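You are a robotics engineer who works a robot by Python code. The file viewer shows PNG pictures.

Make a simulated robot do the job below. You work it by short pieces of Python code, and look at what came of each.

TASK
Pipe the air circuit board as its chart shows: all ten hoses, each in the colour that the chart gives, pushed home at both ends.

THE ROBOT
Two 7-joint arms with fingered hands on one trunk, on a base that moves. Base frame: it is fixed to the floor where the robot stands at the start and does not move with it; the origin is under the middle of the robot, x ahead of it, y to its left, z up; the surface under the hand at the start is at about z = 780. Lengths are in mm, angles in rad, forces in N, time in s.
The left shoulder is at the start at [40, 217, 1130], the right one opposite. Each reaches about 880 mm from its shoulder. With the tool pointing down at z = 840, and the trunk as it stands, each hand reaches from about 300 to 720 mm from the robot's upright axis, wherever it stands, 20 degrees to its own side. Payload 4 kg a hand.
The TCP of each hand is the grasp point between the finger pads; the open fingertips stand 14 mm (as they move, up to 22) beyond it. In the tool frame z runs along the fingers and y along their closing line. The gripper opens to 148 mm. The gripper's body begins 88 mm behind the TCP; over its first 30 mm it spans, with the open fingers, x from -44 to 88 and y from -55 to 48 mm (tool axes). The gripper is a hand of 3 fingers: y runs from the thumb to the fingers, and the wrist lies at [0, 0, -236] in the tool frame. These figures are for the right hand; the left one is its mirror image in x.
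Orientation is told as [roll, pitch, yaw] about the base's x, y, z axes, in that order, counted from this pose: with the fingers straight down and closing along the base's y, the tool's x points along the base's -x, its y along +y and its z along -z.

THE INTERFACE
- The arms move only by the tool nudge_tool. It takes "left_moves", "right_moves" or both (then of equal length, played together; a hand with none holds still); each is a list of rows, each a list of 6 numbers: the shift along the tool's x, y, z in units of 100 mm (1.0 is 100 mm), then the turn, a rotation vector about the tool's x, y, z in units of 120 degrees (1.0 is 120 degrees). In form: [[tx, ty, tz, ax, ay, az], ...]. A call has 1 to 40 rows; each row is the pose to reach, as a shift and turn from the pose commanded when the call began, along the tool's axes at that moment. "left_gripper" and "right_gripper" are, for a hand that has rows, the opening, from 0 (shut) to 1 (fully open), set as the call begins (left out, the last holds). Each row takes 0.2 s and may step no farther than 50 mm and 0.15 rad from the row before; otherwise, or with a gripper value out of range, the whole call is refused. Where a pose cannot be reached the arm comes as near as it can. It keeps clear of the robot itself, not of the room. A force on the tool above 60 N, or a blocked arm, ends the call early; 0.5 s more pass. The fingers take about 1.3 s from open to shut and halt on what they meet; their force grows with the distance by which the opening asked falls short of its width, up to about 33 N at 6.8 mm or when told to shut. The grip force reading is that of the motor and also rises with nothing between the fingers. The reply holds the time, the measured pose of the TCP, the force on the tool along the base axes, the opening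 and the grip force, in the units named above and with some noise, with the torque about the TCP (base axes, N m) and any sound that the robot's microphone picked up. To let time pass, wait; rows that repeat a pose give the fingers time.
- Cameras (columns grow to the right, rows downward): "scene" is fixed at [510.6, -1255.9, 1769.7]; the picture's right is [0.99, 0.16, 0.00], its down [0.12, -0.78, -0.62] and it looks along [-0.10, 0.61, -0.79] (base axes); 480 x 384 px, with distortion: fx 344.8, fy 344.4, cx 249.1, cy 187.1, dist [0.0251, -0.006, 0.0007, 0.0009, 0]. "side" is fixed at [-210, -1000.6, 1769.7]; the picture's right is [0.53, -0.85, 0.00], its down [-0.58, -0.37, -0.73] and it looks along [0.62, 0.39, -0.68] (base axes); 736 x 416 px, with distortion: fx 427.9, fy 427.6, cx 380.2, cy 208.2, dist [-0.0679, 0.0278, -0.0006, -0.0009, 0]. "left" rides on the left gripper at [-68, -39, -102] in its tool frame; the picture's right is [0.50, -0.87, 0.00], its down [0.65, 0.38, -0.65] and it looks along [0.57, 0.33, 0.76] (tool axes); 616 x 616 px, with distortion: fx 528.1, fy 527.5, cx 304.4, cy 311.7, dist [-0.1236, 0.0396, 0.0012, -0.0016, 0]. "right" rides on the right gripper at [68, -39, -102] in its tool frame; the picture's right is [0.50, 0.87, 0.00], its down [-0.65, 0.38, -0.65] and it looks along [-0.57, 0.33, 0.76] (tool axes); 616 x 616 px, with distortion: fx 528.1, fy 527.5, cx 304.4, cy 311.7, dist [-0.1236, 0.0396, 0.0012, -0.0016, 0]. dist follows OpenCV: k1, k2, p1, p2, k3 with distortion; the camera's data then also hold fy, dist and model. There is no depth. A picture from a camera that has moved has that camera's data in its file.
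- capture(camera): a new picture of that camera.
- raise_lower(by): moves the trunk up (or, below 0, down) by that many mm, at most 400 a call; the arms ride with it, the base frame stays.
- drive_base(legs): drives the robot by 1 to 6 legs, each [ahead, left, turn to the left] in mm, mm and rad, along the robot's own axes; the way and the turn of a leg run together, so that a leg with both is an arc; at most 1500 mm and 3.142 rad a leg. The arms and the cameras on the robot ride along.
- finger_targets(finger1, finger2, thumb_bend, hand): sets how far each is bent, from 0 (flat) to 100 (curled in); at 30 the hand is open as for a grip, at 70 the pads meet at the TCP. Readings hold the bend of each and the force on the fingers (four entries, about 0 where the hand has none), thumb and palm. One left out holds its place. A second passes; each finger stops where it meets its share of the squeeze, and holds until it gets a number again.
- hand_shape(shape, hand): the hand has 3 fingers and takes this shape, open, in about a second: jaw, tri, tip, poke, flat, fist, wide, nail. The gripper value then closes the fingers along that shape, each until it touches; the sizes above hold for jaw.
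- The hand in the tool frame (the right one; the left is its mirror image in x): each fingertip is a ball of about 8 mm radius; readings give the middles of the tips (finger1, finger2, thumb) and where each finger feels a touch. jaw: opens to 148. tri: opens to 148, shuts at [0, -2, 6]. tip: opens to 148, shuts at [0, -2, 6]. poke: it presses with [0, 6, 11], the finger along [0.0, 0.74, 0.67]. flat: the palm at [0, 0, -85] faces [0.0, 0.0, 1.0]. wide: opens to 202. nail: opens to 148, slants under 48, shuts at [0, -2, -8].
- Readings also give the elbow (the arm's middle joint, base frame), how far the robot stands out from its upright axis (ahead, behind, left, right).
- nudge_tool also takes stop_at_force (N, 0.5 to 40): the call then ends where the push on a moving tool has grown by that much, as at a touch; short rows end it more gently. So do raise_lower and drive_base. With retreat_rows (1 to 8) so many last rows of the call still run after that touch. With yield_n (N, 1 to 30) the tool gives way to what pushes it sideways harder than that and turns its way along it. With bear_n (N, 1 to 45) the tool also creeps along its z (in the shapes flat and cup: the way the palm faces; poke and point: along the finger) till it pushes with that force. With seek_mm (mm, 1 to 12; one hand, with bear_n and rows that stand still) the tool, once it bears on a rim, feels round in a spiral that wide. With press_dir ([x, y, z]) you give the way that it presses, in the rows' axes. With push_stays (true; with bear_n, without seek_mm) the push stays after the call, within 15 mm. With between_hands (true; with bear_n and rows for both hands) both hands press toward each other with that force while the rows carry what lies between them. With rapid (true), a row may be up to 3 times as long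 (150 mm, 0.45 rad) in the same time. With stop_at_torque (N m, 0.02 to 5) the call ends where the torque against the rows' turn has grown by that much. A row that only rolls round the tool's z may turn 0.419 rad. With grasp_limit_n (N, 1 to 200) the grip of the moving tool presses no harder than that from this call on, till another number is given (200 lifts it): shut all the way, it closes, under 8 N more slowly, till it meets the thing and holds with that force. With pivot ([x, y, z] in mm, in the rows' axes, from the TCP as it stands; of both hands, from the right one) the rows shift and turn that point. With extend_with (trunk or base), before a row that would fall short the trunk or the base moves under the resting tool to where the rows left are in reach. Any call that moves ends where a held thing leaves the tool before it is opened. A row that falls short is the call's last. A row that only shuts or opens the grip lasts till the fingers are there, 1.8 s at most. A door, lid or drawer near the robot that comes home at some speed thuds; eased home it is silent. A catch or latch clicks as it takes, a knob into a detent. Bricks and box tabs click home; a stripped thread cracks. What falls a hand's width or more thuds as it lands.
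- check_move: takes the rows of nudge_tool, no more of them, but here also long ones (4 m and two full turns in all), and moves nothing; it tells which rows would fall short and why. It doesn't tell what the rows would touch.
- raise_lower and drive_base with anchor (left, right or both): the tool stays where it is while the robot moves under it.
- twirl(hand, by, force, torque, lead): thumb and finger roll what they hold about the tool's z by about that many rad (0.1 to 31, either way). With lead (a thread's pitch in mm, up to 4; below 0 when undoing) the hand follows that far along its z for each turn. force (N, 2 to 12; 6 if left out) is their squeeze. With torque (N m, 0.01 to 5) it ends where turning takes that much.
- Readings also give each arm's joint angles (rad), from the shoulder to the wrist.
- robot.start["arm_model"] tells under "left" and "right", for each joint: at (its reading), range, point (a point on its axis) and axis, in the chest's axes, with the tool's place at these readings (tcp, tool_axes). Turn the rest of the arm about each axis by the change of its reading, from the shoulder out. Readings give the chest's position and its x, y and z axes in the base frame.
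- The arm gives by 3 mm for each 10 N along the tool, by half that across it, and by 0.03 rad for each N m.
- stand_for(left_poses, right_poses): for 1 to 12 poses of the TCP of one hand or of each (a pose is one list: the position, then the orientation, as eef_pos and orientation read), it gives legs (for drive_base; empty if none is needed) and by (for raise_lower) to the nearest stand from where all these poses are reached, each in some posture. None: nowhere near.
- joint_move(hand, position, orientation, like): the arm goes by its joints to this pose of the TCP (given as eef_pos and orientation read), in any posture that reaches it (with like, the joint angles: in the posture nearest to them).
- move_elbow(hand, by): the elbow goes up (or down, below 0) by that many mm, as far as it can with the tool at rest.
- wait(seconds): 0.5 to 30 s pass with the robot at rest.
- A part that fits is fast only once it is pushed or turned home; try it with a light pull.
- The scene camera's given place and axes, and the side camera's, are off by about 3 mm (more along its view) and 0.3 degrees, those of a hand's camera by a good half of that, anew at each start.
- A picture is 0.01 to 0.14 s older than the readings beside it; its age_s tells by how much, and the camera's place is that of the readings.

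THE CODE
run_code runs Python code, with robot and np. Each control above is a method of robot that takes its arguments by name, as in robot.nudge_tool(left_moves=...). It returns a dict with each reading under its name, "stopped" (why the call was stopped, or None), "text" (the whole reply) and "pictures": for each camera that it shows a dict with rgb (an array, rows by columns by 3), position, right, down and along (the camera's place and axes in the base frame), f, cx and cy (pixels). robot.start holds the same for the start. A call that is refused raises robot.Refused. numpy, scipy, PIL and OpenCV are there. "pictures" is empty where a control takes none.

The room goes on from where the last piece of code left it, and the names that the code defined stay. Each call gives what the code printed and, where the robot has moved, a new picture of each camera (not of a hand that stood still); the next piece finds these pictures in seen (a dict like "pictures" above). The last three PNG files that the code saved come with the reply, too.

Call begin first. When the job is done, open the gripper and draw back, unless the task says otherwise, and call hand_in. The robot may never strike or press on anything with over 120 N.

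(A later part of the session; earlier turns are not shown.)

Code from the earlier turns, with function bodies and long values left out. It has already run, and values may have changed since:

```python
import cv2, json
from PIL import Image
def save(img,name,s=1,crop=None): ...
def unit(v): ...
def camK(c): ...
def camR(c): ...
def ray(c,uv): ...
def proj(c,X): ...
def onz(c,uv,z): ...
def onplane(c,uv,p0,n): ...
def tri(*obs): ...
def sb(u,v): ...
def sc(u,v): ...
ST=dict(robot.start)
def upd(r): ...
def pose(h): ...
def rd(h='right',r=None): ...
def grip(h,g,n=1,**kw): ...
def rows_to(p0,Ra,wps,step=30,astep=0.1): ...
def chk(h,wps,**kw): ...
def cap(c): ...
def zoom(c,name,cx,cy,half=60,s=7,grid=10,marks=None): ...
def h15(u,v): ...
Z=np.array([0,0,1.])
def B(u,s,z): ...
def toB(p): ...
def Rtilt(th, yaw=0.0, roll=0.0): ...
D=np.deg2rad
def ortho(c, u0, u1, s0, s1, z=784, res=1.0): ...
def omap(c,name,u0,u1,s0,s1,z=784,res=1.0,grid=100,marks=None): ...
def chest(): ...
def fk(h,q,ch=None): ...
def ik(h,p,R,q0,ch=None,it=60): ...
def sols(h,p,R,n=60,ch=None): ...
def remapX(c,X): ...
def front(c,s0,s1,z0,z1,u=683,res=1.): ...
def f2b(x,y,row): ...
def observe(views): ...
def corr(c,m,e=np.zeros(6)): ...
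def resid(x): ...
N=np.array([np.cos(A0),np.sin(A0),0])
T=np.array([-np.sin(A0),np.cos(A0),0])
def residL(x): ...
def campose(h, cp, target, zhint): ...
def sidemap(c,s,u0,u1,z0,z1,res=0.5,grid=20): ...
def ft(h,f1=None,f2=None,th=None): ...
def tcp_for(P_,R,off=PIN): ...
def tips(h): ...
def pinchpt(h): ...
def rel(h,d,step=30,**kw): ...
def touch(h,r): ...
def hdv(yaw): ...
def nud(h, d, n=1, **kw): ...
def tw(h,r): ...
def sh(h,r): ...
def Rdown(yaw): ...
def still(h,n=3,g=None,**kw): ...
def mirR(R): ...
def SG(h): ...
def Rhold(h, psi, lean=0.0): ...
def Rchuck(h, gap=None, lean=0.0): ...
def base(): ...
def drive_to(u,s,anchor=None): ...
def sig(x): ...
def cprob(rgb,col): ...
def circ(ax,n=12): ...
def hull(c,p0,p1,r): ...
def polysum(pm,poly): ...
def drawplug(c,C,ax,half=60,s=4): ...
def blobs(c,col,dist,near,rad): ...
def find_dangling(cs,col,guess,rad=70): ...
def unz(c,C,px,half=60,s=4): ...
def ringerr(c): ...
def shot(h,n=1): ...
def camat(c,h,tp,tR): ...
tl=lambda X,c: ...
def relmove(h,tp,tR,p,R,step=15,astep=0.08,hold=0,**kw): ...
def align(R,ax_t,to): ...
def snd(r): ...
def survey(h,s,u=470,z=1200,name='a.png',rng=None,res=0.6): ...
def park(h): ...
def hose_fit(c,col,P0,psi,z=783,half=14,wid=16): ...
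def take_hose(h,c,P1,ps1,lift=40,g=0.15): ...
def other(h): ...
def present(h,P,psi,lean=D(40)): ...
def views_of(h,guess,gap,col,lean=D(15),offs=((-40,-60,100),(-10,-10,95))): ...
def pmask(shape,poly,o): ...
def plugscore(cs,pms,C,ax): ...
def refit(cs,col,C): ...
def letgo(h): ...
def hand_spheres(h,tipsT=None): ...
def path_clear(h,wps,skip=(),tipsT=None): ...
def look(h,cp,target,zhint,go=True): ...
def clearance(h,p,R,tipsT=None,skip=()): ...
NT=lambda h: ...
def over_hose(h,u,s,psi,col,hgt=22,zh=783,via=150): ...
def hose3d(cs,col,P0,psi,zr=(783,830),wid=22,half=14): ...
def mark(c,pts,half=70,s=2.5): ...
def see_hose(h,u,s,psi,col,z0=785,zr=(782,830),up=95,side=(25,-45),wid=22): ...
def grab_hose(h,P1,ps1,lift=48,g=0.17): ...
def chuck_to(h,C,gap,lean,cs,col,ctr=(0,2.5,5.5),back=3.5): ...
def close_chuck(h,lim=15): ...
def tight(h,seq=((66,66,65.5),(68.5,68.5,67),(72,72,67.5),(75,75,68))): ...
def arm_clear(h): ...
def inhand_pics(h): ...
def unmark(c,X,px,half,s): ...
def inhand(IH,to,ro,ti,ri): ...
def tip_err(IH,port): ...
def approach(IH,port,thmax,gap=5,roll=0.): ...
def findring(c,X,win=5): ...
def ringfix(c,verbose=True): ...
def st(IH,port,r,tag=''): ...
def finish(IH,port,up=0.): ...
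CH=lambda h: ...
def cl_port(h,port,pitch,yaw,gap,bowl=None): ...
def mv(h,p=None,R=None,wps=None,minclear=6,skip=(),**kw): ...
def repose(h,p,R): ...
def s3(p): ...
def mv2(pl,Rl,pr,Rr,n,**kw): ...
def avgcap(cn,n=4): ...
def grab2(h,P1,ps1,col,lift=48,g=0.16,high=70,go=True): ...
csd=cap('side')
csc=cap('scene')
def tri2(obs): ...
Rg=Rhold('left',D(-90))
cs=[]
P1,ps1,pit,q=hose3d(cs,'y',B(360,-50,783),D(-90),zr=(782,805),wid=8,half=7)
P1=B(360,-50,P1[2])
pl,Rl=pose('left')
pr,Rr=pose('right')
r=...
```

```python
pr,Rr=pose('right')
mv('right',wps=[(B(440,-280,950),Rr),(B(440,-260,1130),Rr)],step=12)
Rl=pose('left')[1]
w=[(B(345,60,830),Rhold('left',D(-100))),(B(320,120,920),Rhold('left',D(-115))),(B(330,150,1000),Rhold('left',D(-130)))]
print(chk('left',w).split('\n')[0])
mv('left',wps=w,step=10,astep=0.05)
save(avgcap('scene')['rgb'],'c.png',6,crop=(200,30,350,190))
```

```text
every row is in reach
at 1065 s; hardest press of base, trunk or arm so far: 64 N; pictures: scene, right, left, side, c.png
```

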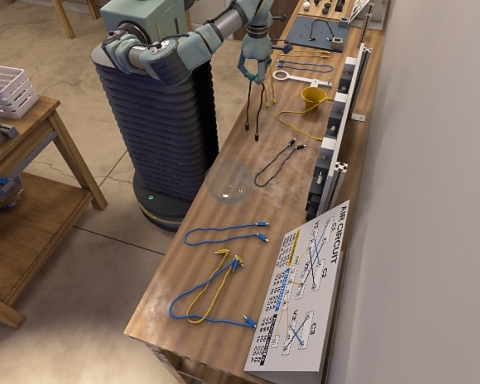

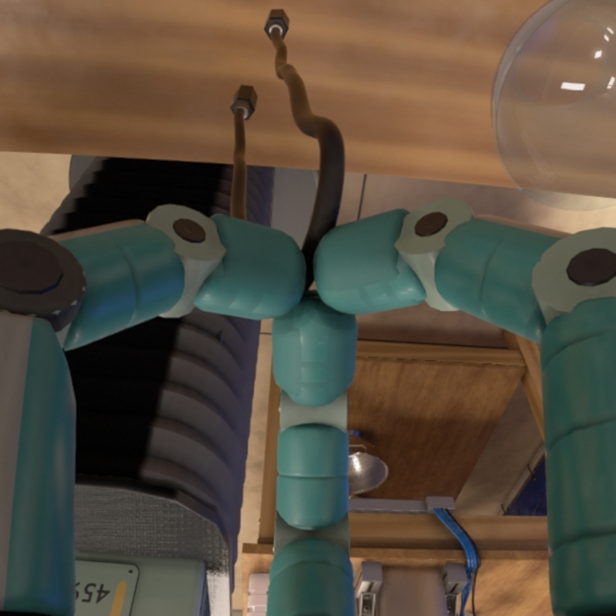

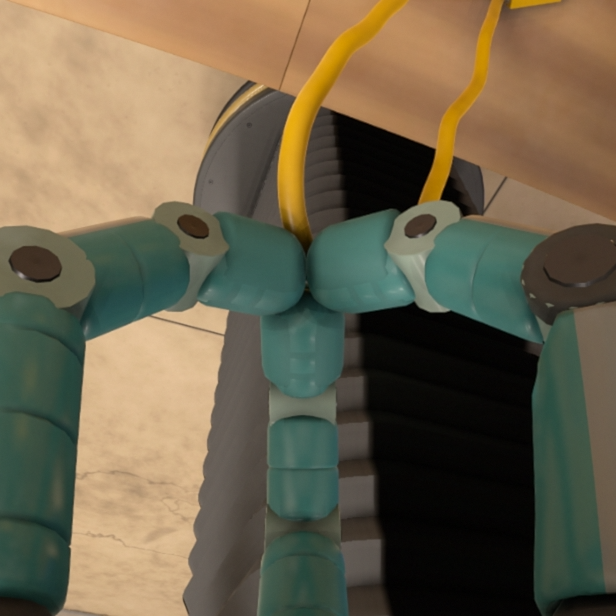

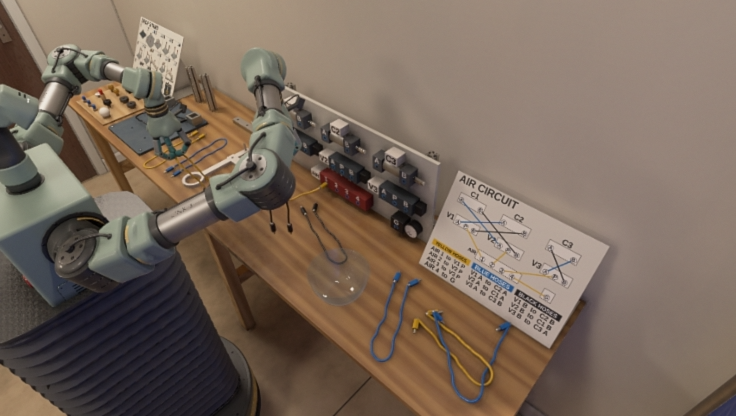

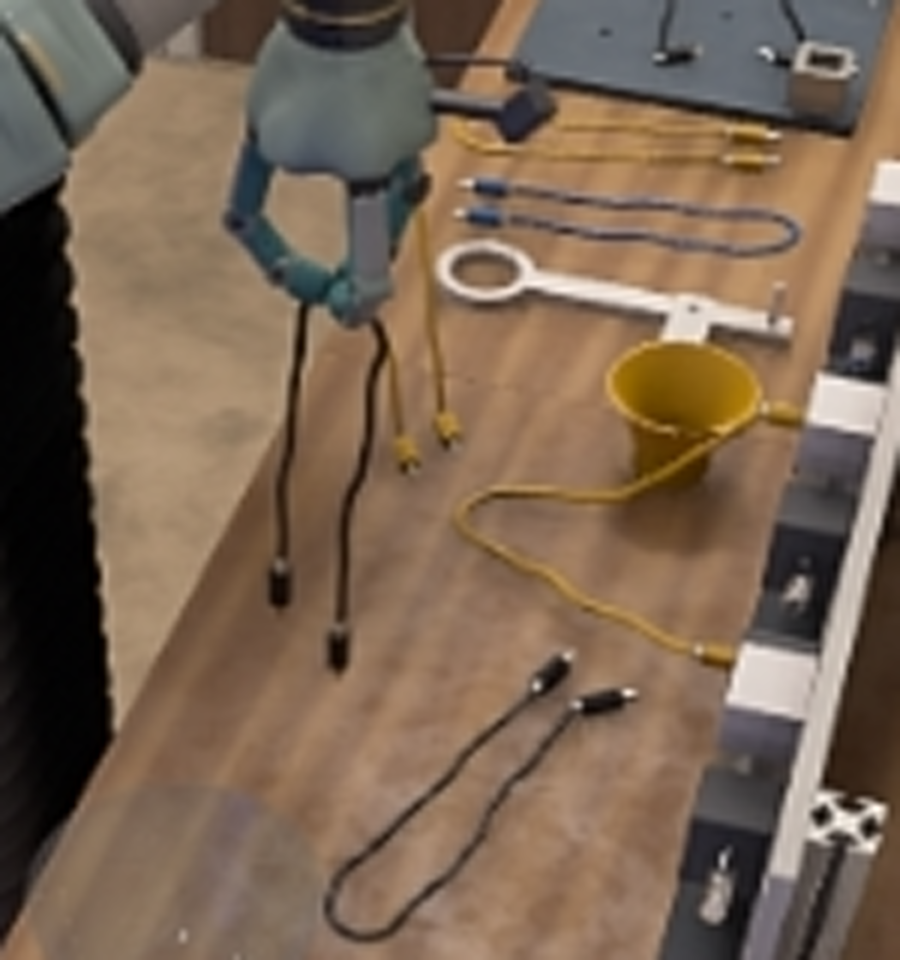

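```python
mv('right',B(440,-330,1150),step=15)
Rl=Rhold('left',D(-172))
w=[(B(340,120,1070),Rhold('left',D(-150))),(B(372,10,1070),Rl)]
print(chk('left',w+[(B(372,200,800),Rl)]).split('\n')[0])
mv('left',wps=w,step=12,astep=0.05);upd(robot.wait(seconds=1))
w=[(B(372,10,1035),Rl),(B(372,80,985),Rl),(B(372,150,915),Rl),(B(372,190,850),Rl),(B(372,200,805),Rl)]
mv('left',wps=w,step=11,skip=('table',))
save(avgcap('scene')['rgb'],'c.png',6,crop=(200,30,350,190))
```

```text
every row is in reach
at 1082 s; hardest press of base, trunk or arm so far: 64 N; pictures: scene, right, left, side, c.png
```

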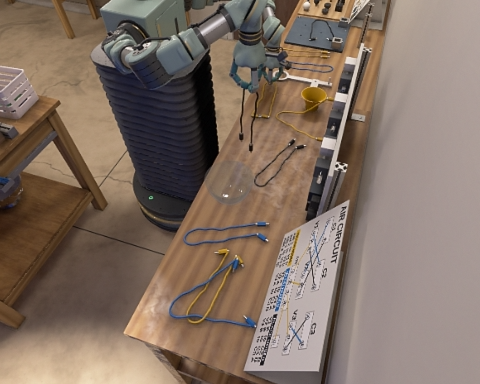

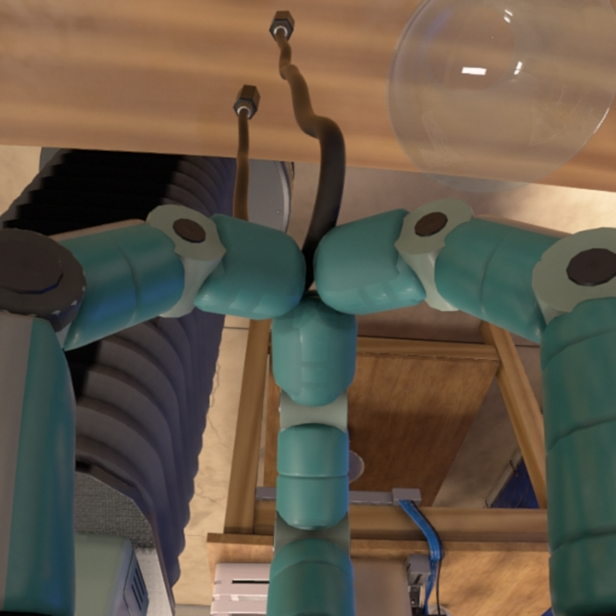

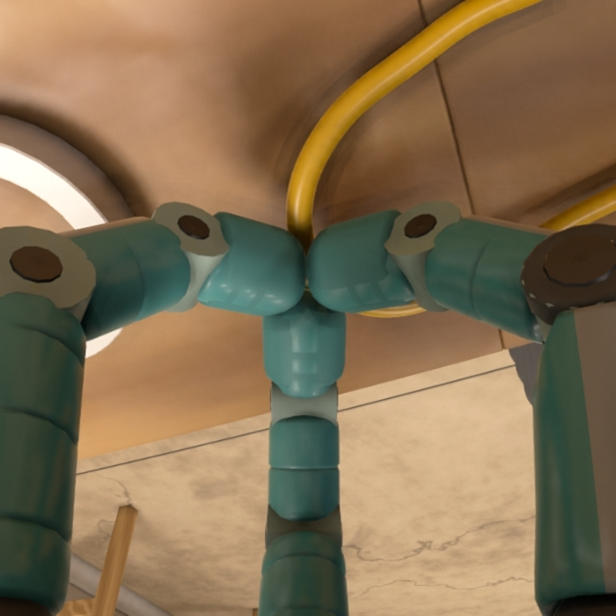

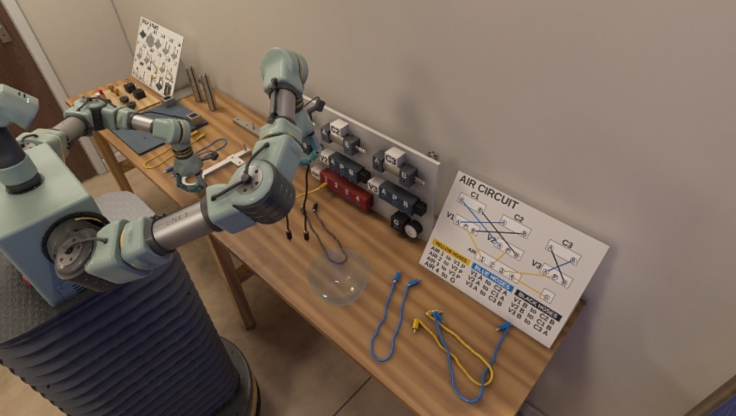

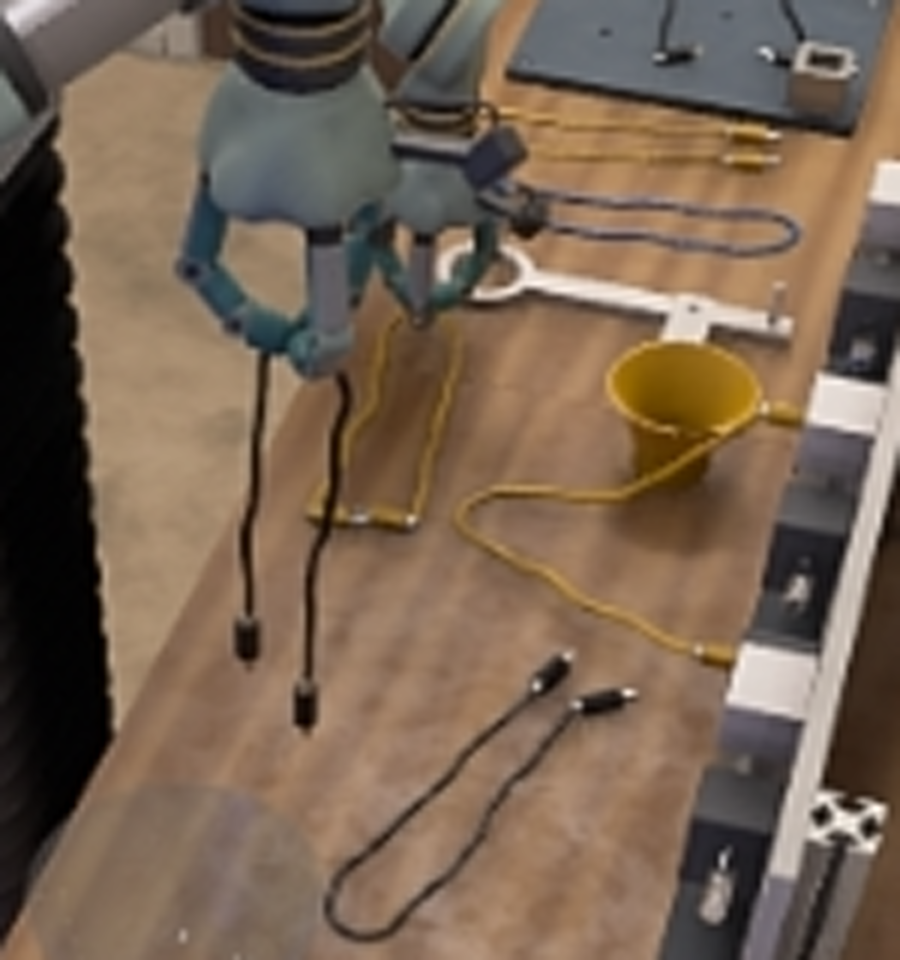

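```python
def setdown(h,up=130,zmax=22):
    r=nud(h,-zmax*Z,int(zmax/2),stop_at_force=2);print('down',pose(h)[0][2],bool(r['stopped']))
    nud(h,3*Z,1)
    grip(h,0.22,5)
    nud(h,40*Z,5);nud(h,up*Z,6)
setdown('left')
mv('right',B(420,-560,1200),Rhold('right',D(120)),step=15,astep=0.06)
drive_to(-62,-330)
c=survey('left',-270,u=480,z=1200,rng=(-600,0),res=0.55)
```

```text
down 784.0 True
Traceback (most recent call last):
  File "code131", line 8, in <module>
    mv('right',B(420,-560,1200),Rhold('right',D(120)),step=15,astep=0.06)
    ~~^^^^^^^^^^^^^^^^^^^^^^^^^^^^^^^^^^^^^^^^^^^^^^^^^^^^^^^^^^^^^^^^^^^
  File "code83", line 9, in mv
    assert 'every row' in t,t
           ^^^^^^^^^^^^^^^^
AssertionError: right hand would fall short: row 4, 5, 6 (row 4: joint 5 at its end (1 is at the shoulder); short by 18.0 mm and 0.052 rad; another posture of the arm reaches the last pose; with extend_with the robot looks for a place from which the rows are in reach)
at 1090 s; hardest press of base, trunk or arm so far: 64 N; pictures: scene, left, side
```

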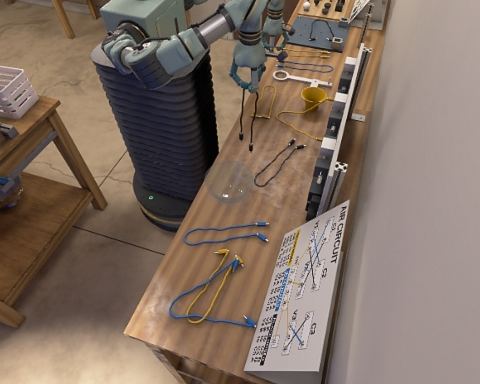

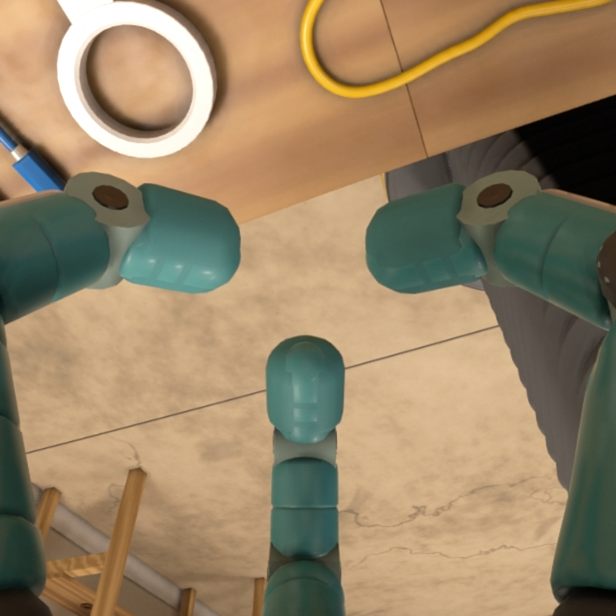

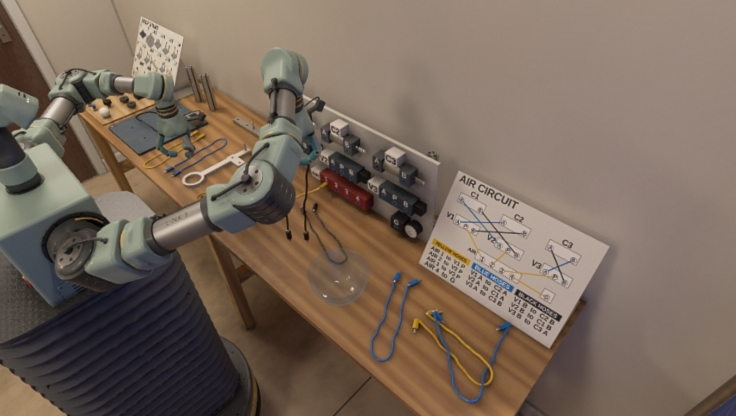

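```python
print(ST['right_joint angles'],ST['left_joint angles'])
for w in ([(B(440,-330,1150),Rhold('right',D(65))),(B(430,-380,1200),Rhold('right',D(65)))],[(B(440,-330,1150),Rhold('right',D(65),D(20))),(B(430,-380,1200),Rhold('right',D(65),D(20)))],):
    t=chk('right',w).split('\n')[0];print(t[:200])
    if 'every row' in t:
        mv('right',wps=w,step=15,astep=0.06);break
print(ST['right_joint angles'])
```

```text
[2.026, 0.712, -1.543, 1.464, 2.862, -2.477, -2.505] [1.674, 0.963, -1.555, 2.053, 2.327, -2.0, -2.81]
right hand would fall short: row 13, 14 (row 13: joint 5 at its end (1 is at the shoulder); short by 4.0 mm and 0.0 rad; another posture of the arm reaches the last pose; with extend_with the robot lo
every row is in reach
[2.269, 0.922, -1.778, 1.424, 2.847, -2.084, -1.428]
at 1097 s; hardest press of base, trunk or arm so far: 64 N; pictures: scene, right, side
```

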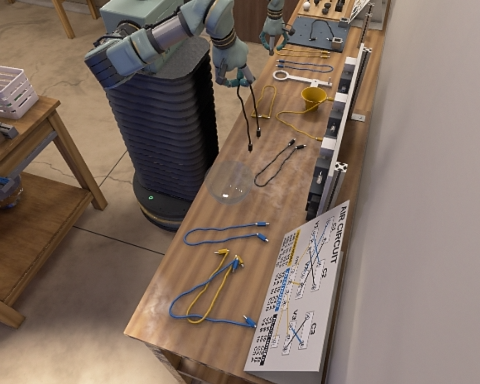

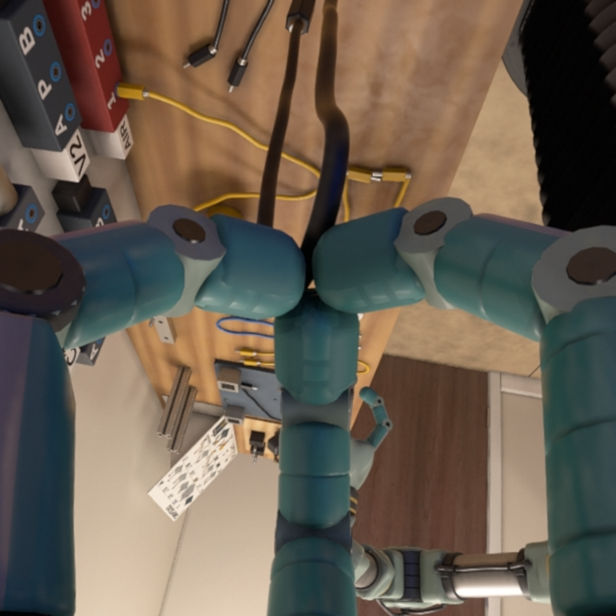

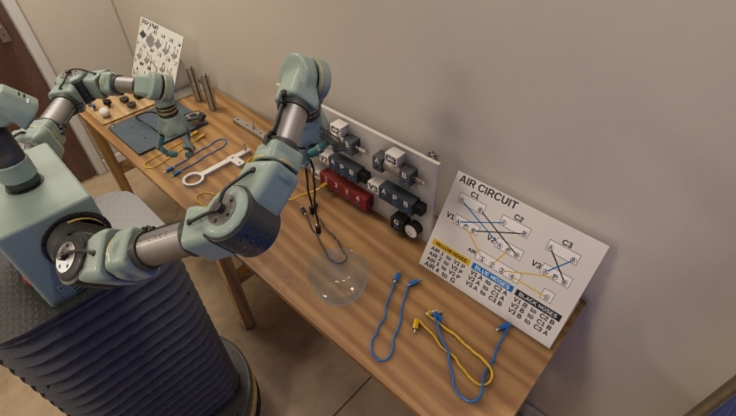

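```python
mv('left',B(430,200,1060),Rhold('left',D(-110)))
drive_to(-62,-360)
c=survey('left',-250,u=480,z=1200,rng=(-600,0),res=0.55)
```

```text
base (array([ -59.684, -359.772]), np.float64(-0.016454197227122797)) None
at 1111 s; hardest press of base, trunk or arm so far: 64 N; pictures: scene, right, left, side, a.png
```

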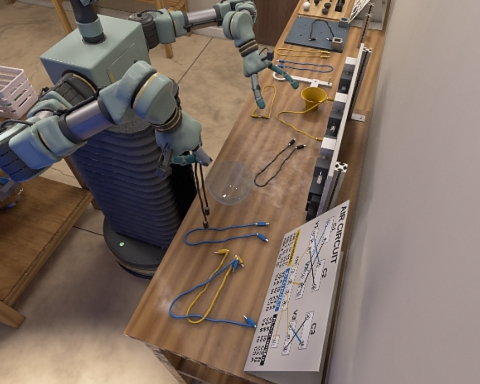

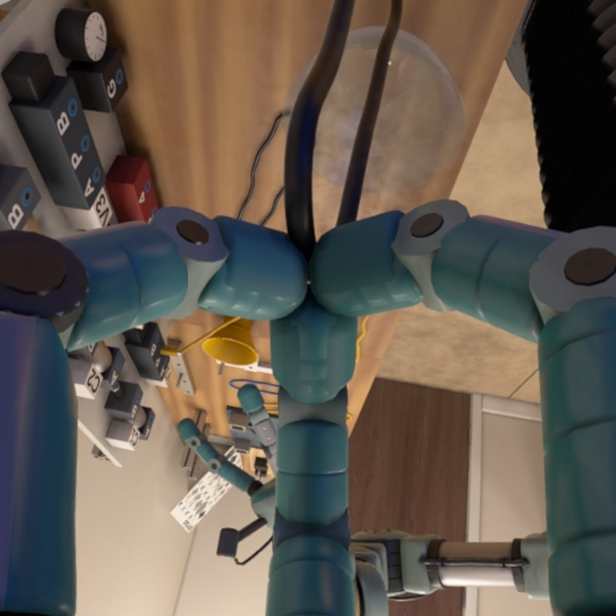

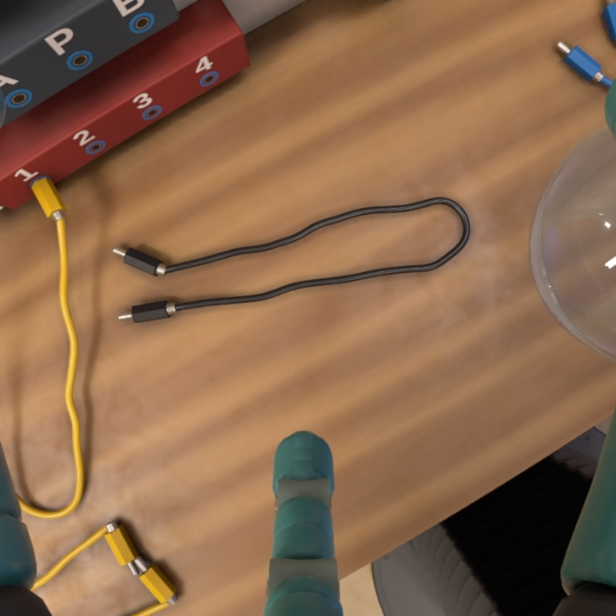

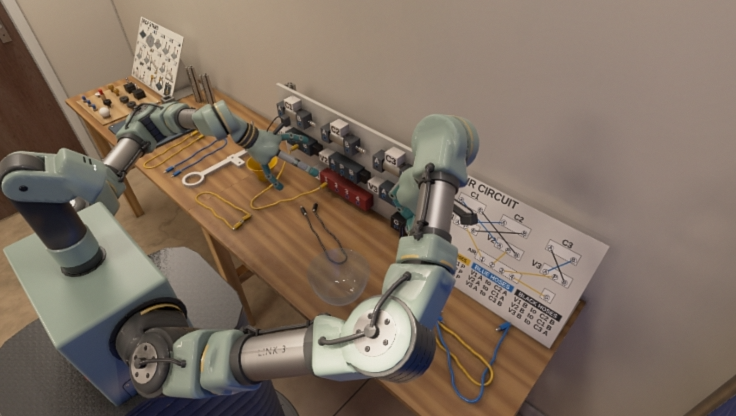

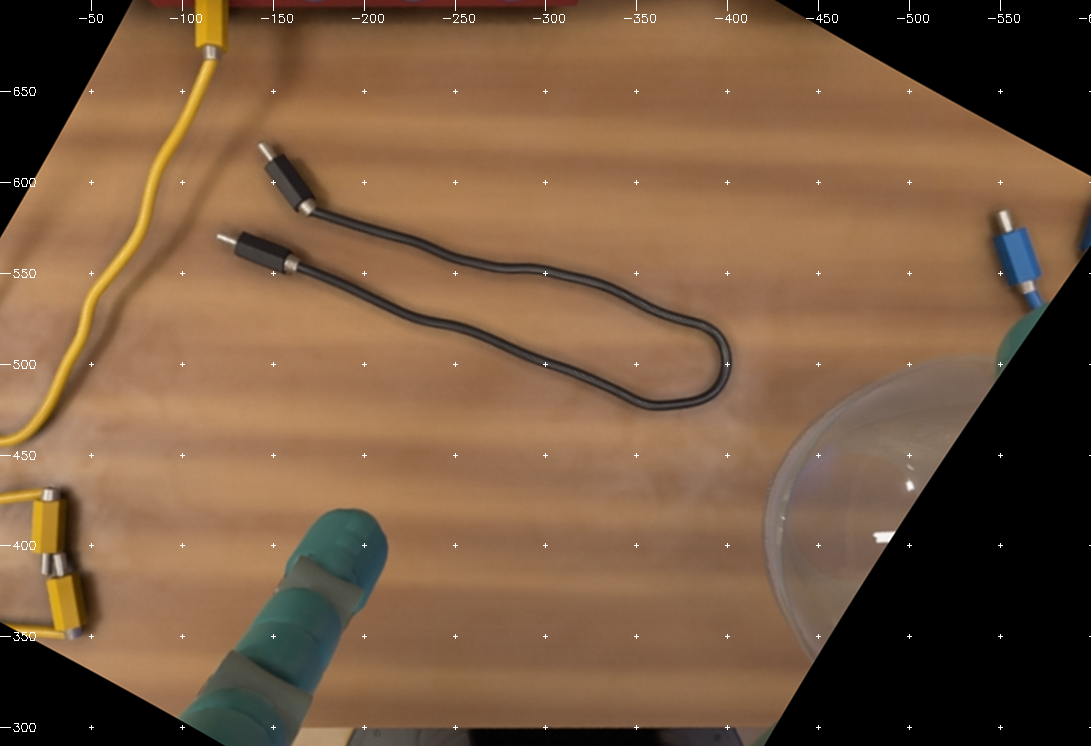

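```python
P1,ps1,pit,q=see_hose('left',534,-348,D(-115),'k',z0=784,zr=(782,790),wid=10,up=125)
if q>0.35:
    P1[2]=min(P1[2],785)
    ok=grab2('left',P1,ps1,'k',lift=48,g=0.15,high=100)
```

```text
hose [ 536.  -348.9  784.5] psi -118 pitch 0 q 0.3
at 1120 s; hardest press of base, trunk or arm so far: 64 N; pictures: scene, left, side, a.png
```

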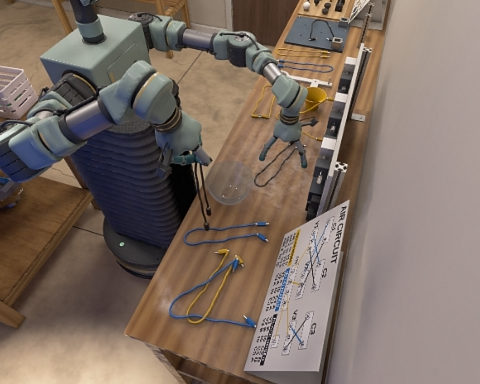

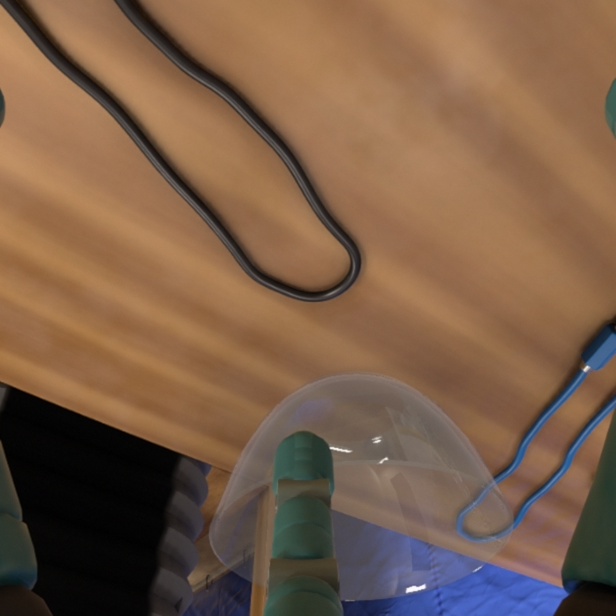

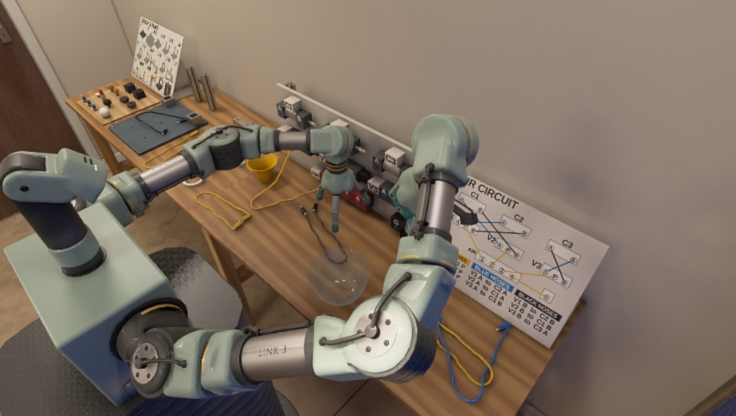

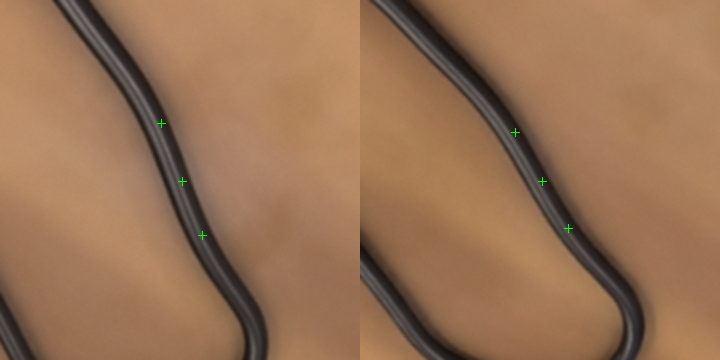

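```python
def cprob(rgb,col):
    f=cv2.GaussianBlur(rgb.astype(np.float32),(0,0),0.7);R,G,Bl=f[...,0]+1,f[...,1]+1,f[...,2]+1
    if col=='y': return sig((0.30-Bl/R)*25)*sig((G/R-0.55)*25)*sig((R-45)/6)
    if col=='b': return sig((Bl/R-1.45)*8)*sig((Bl/G-1.22)*18)*sig((Bl-45)/6)
    if col=='k':
        m=f.max(2)
        return np.maximum(sig((125-m)/8)*sig((1.42-R/Bl)*12)*sig((1.3-Bl/R)*10)*sig((1.12-G/R)*20),sig((36-m)/4)*sig((1.2-G/R)*15))
    if col=='kp': return np.maximum(sig((62-f.max(2))/5),sig((1.0-Bl/R)*25)*sig((1.4-R/Bl)*10)*sig((140-f.max(2))/8))
c=shot('left');pm=cprob(c['rgb'],'k')
Image.fromarray(np.hstack([c['rgb'],np.repeat((pm*255).astype(np.uint8)[...,None],3,2)])).save('a.png')
P2,ps2,q=hose_fit(c,'k',P1,ps1,z=783.5,half=12,wid=10);print(toB(P2),np.rad2deg(ps2),q)
P1=P2+3.5*Z
ok=grab2('left',P1,ps2,'k',lift=48,g=0.15,high=100)
```

```text
[ 534.923 -348.371  780.   ] -117.58003654188882 0.6806704456176096
Traceback (most recent call last):
  File "code135", line 14, in <module>
    ok=grab2('left',P1,ps2,'k',lift=48,g=0.15,high=100)
  File "code105", line 6, in grab2
    mv(h,tgt+high*Z,Rg)
    ~~^^^^^^^^^^^^^^^^^
  File "code83", line 7, in mv
    assert w[1]>=minclear,('too close',h,w)
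           ^^^^^^^^^^^^^^
AssertionError: ('too close', 'left', ('bowl', 0.8))
at 1122 s; hardest press of base, trunk or arm so far: 64 N; pictures: a.png
```

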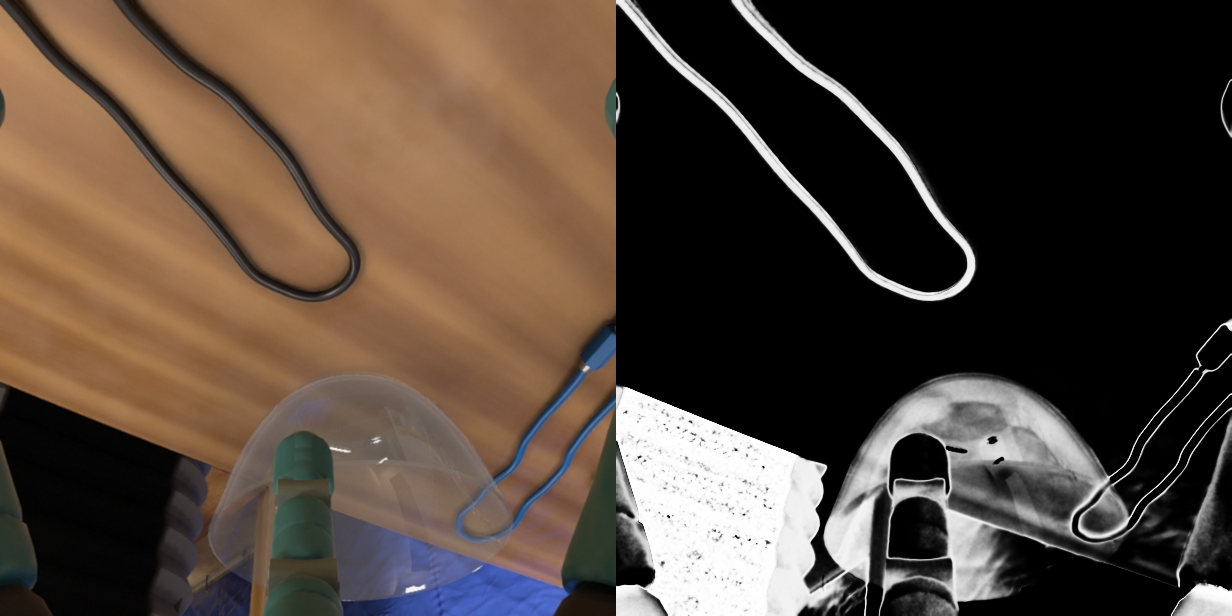

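```python
grip('left',0.15,6)
P2,ps2,q=hose_fit(c,'k',B(541,-335,783),ps2,z=783.5,half=10,wid=10);print(toB(P2),np.rad2deg(ps2),q)
P1=P2+3.5*Z
print(clearance('left',P1,Rhold('left',ps2),skip=('table',)))
ok=grab2('left',P1,ps2,'k',lift=48,g=0.15,high=100)
```

```text
[ 541. -335.  780.] -111.86944340438919 0.699457825225113
('bowl', 42.8)
fine [ 0.7 -0.3 -0. ] 0.64
shut w 1.9 [74.0, 73.0, 62.0] z 782.1
lifted w 1.1 None []
at 1139 s; hardest press of base, trunk or arm so far: 64 N; pictures: scene, left, side, b.png
```

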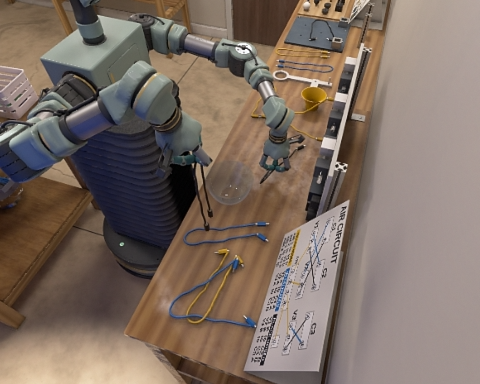

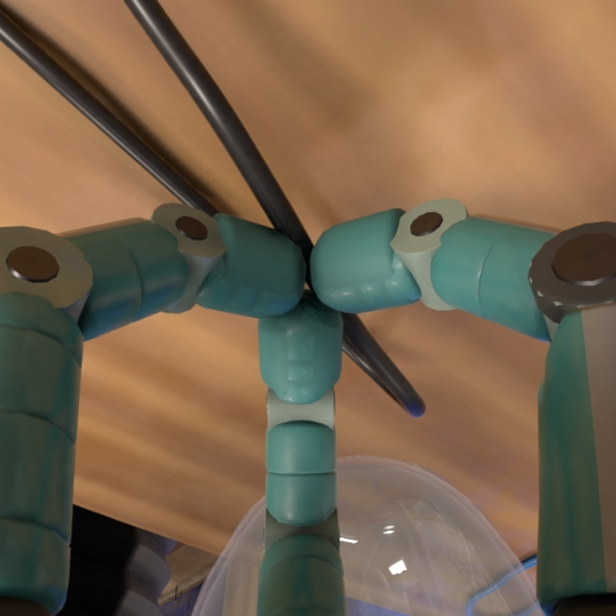

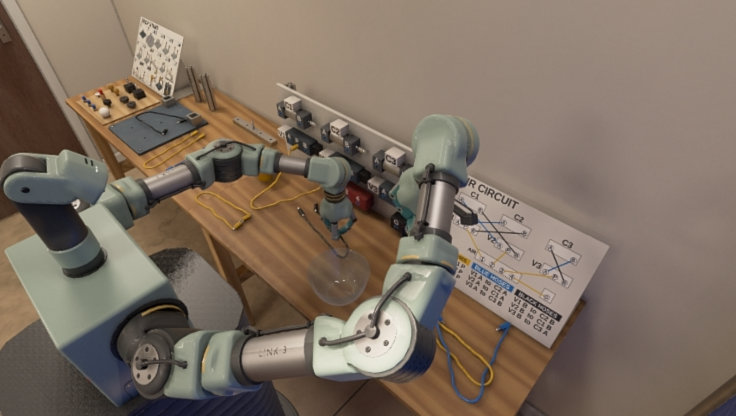

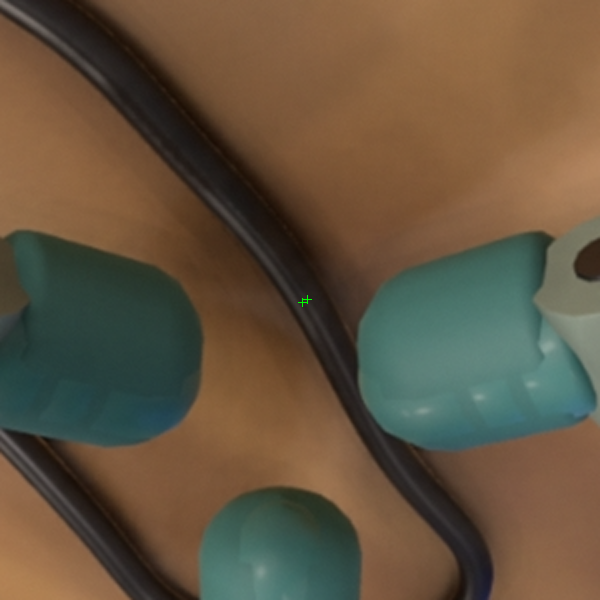

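```python
Rl=pose('left')[1]
mv('left',wps=[(B(530,-320,950),Rl),(B(470,-250,1120),Rhold('left',D(-100))),(B(420,-180,1240),Rhold('left',D(-90)))],step=14,astep=0.06)
print(ST['left_joint angles'])
upd(robot.wait(seconds=1))
csd=cap('side');csc=cap('scene')
save(csd['rgb'],'b.png',3,crop=(150,50,500,350));save(csc['rgb'],'c.png',4,crop=(150,0,370,260))
```

```text
Traceback (most recent call last):
  File "code137", line 3, in <module>
    mv('left',wps=[(B(530,-320,950),Rl),(B(470,-250,1120),Rhold('left',D(-100))),(B(420,-180,1240),Rhold('left',D(-90)))],step=14,astep=0.06)
    ~~^^^^^^^^^^^^^^^^^^^^^^^^^^^^^^^^^^^^^^^^^^^^^^^^^^^^^^^^^^^^^^^^^^^^^^^^^^^^^^^^^^^^^^^^^^^^^^^^^^^^^^^^^^^^^^^^^^^^^^^^^^^^^^^^^^^^^^^
  File "code83", line 9, in mv
    assert 'every row' in t,t
           ^^^^^^^^^^^^^^^^
AssertionError: left hand would fall short: row 10, 11, 12 (row 10: joint 5 at its end (1 is at the shoulder); short by 8.0 mm and 0.0 rad; another posture of the arm reaches the last pose; with extend_with the robot looks for a place from which the rows are in reach)
at 1141 s; hardest press of base, trunk or arm so far: 64 N; pictures: scene, side
```

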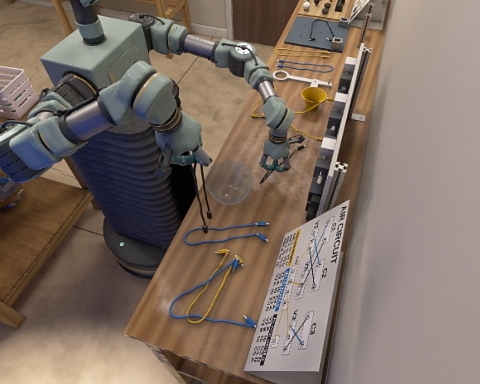

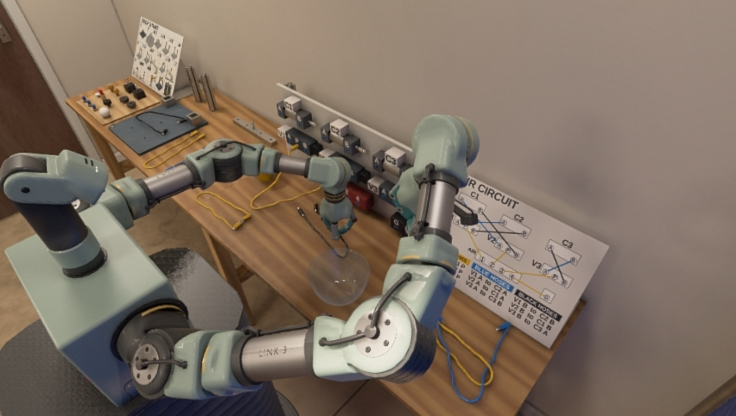

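```python
mv('left',wps=[(B(530,-320,950),Rl),(B(440,-220,1090),Rhold('left',D(-90)))],step=14,astep=0.06)
print(ST['trunk travel left (down, up)'])
upd(robot.raise_lower(by=150))
mv('right',B(420,-600,1220),Rhold('right',D(65),D(10)),step=15)
print(ST['left_joint angles'],ST['right_joint angles'],toB(pose('left')[0]))
upd(robot.wait(seconds=1))
csd=cap('side');csc=cap('scene')
save(csd['rgb'],'b.png',3,crop=(150,50,500,350));save(csc['rgb'],'c.png',4,crop=(150,0,370,260))
```

```text
[-320.0, 185.0]
[2.089, 0.532, -1.798, 1.63, 2.641, -1.941, -1.452] [2.082, 0.845, -1.81, 1.796, 2.517, -1.775, -1.25] [ 438.644 -219.419 1238.7  ]
at 1155 s; hardest press of base, trunk or arm so far: 64 N; pictures: scene, right, left, side, b.png, c.png
```

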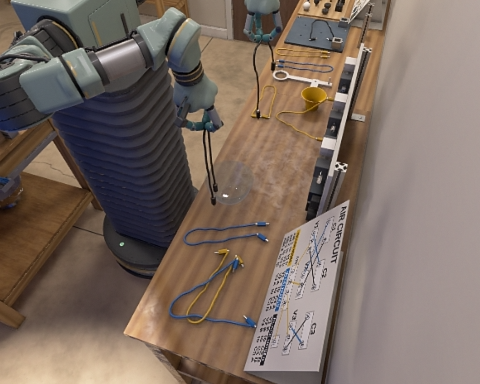

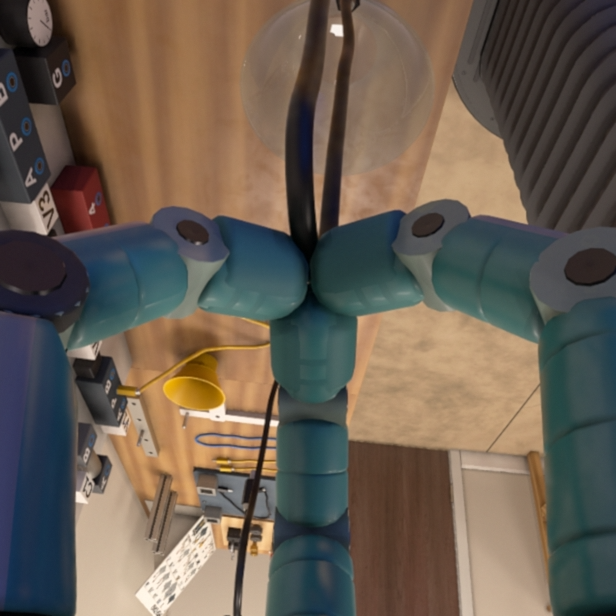

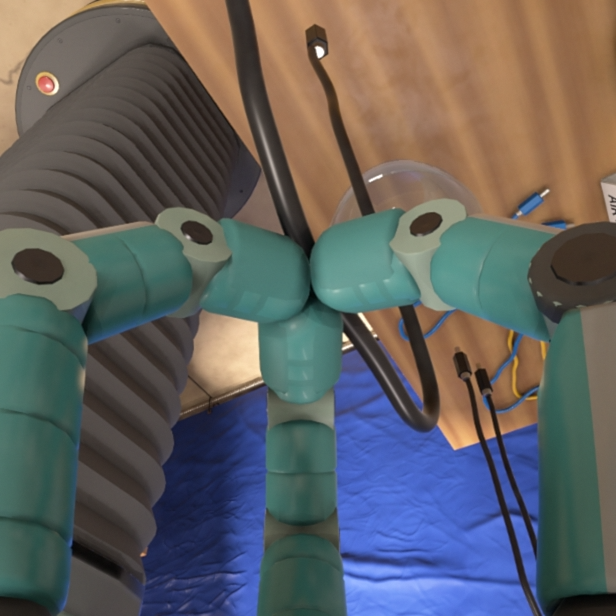

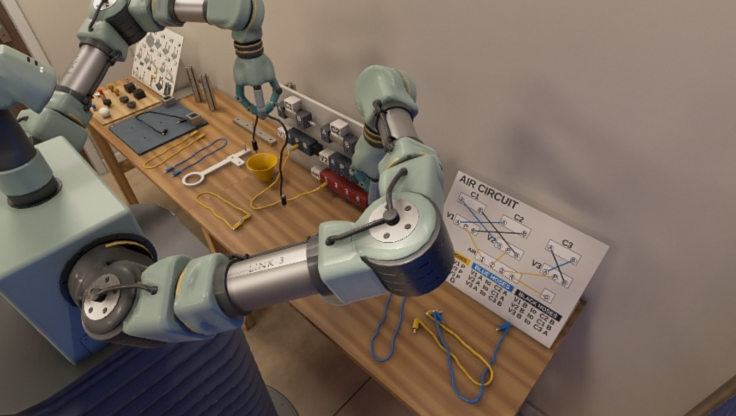

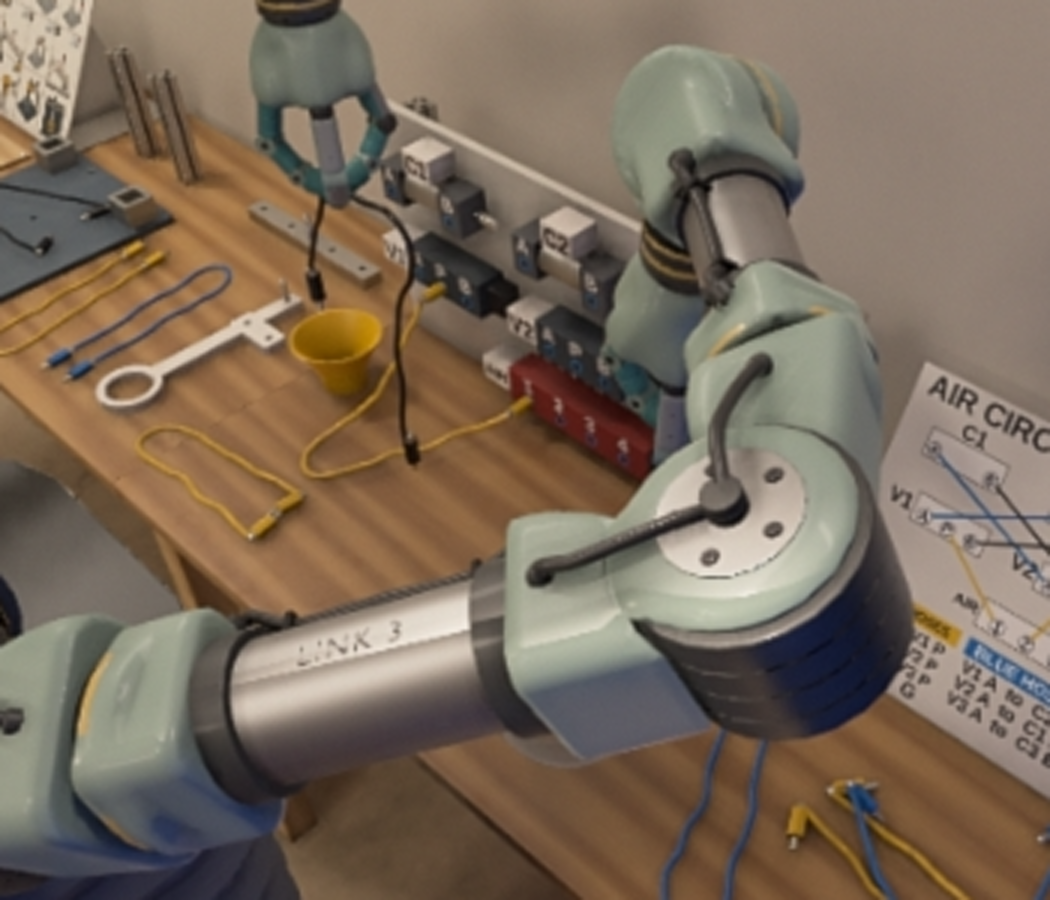

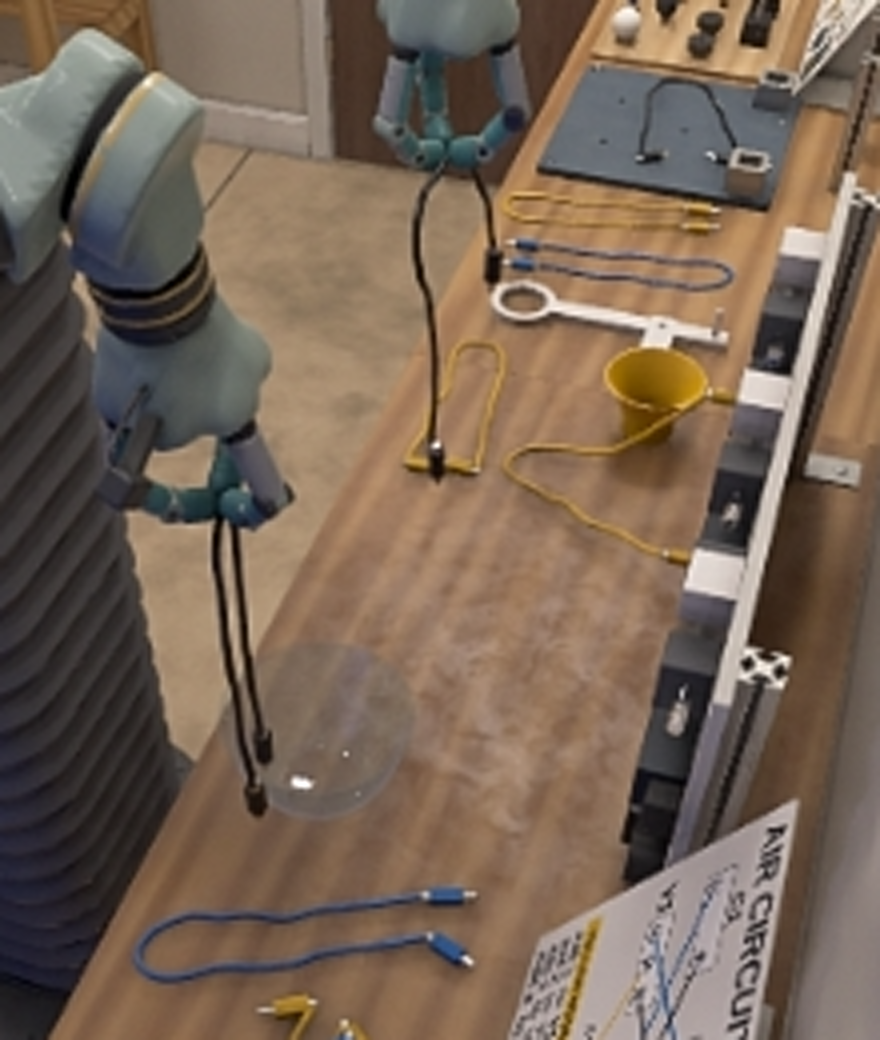

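```python
cl=shot('left')
X,e=tri((cl,(315,28)),(csd,(287,205)),(csc,(259,120)));off=X-pose('left')[0];print(toB(off).round(),e)
drive_to(-64,600)
Rl=Rhold('left',D(-90));o=toB(off)
td=B(365-o[0],850-o[1],792-o[2])
mv('left',td+30*Z,Rl,step=14);upd(robot.wait(seconds=1))
w=[(td-15*Z,Rl),(td-70*Z-50*T,Rl),(B(390,745,950),Rl),(B(402,700,860),Rl),(B(405,690,815),Rl)]
mv('left',wps=w,step=12)
save(avgcap('side')['rgb'],'b.png',6,crop=(80,60,240,190))
```

```text
[   5.  -11. -298.] [2.42, 4.89, 4.91]
base (array([-61.913, 600.546]), np.float64(-0.0184541972271228)) None
at 1176 s; hardest press of base, trunk or arm so far: 64 N; pictures: scene, right, left, side, b.png
```

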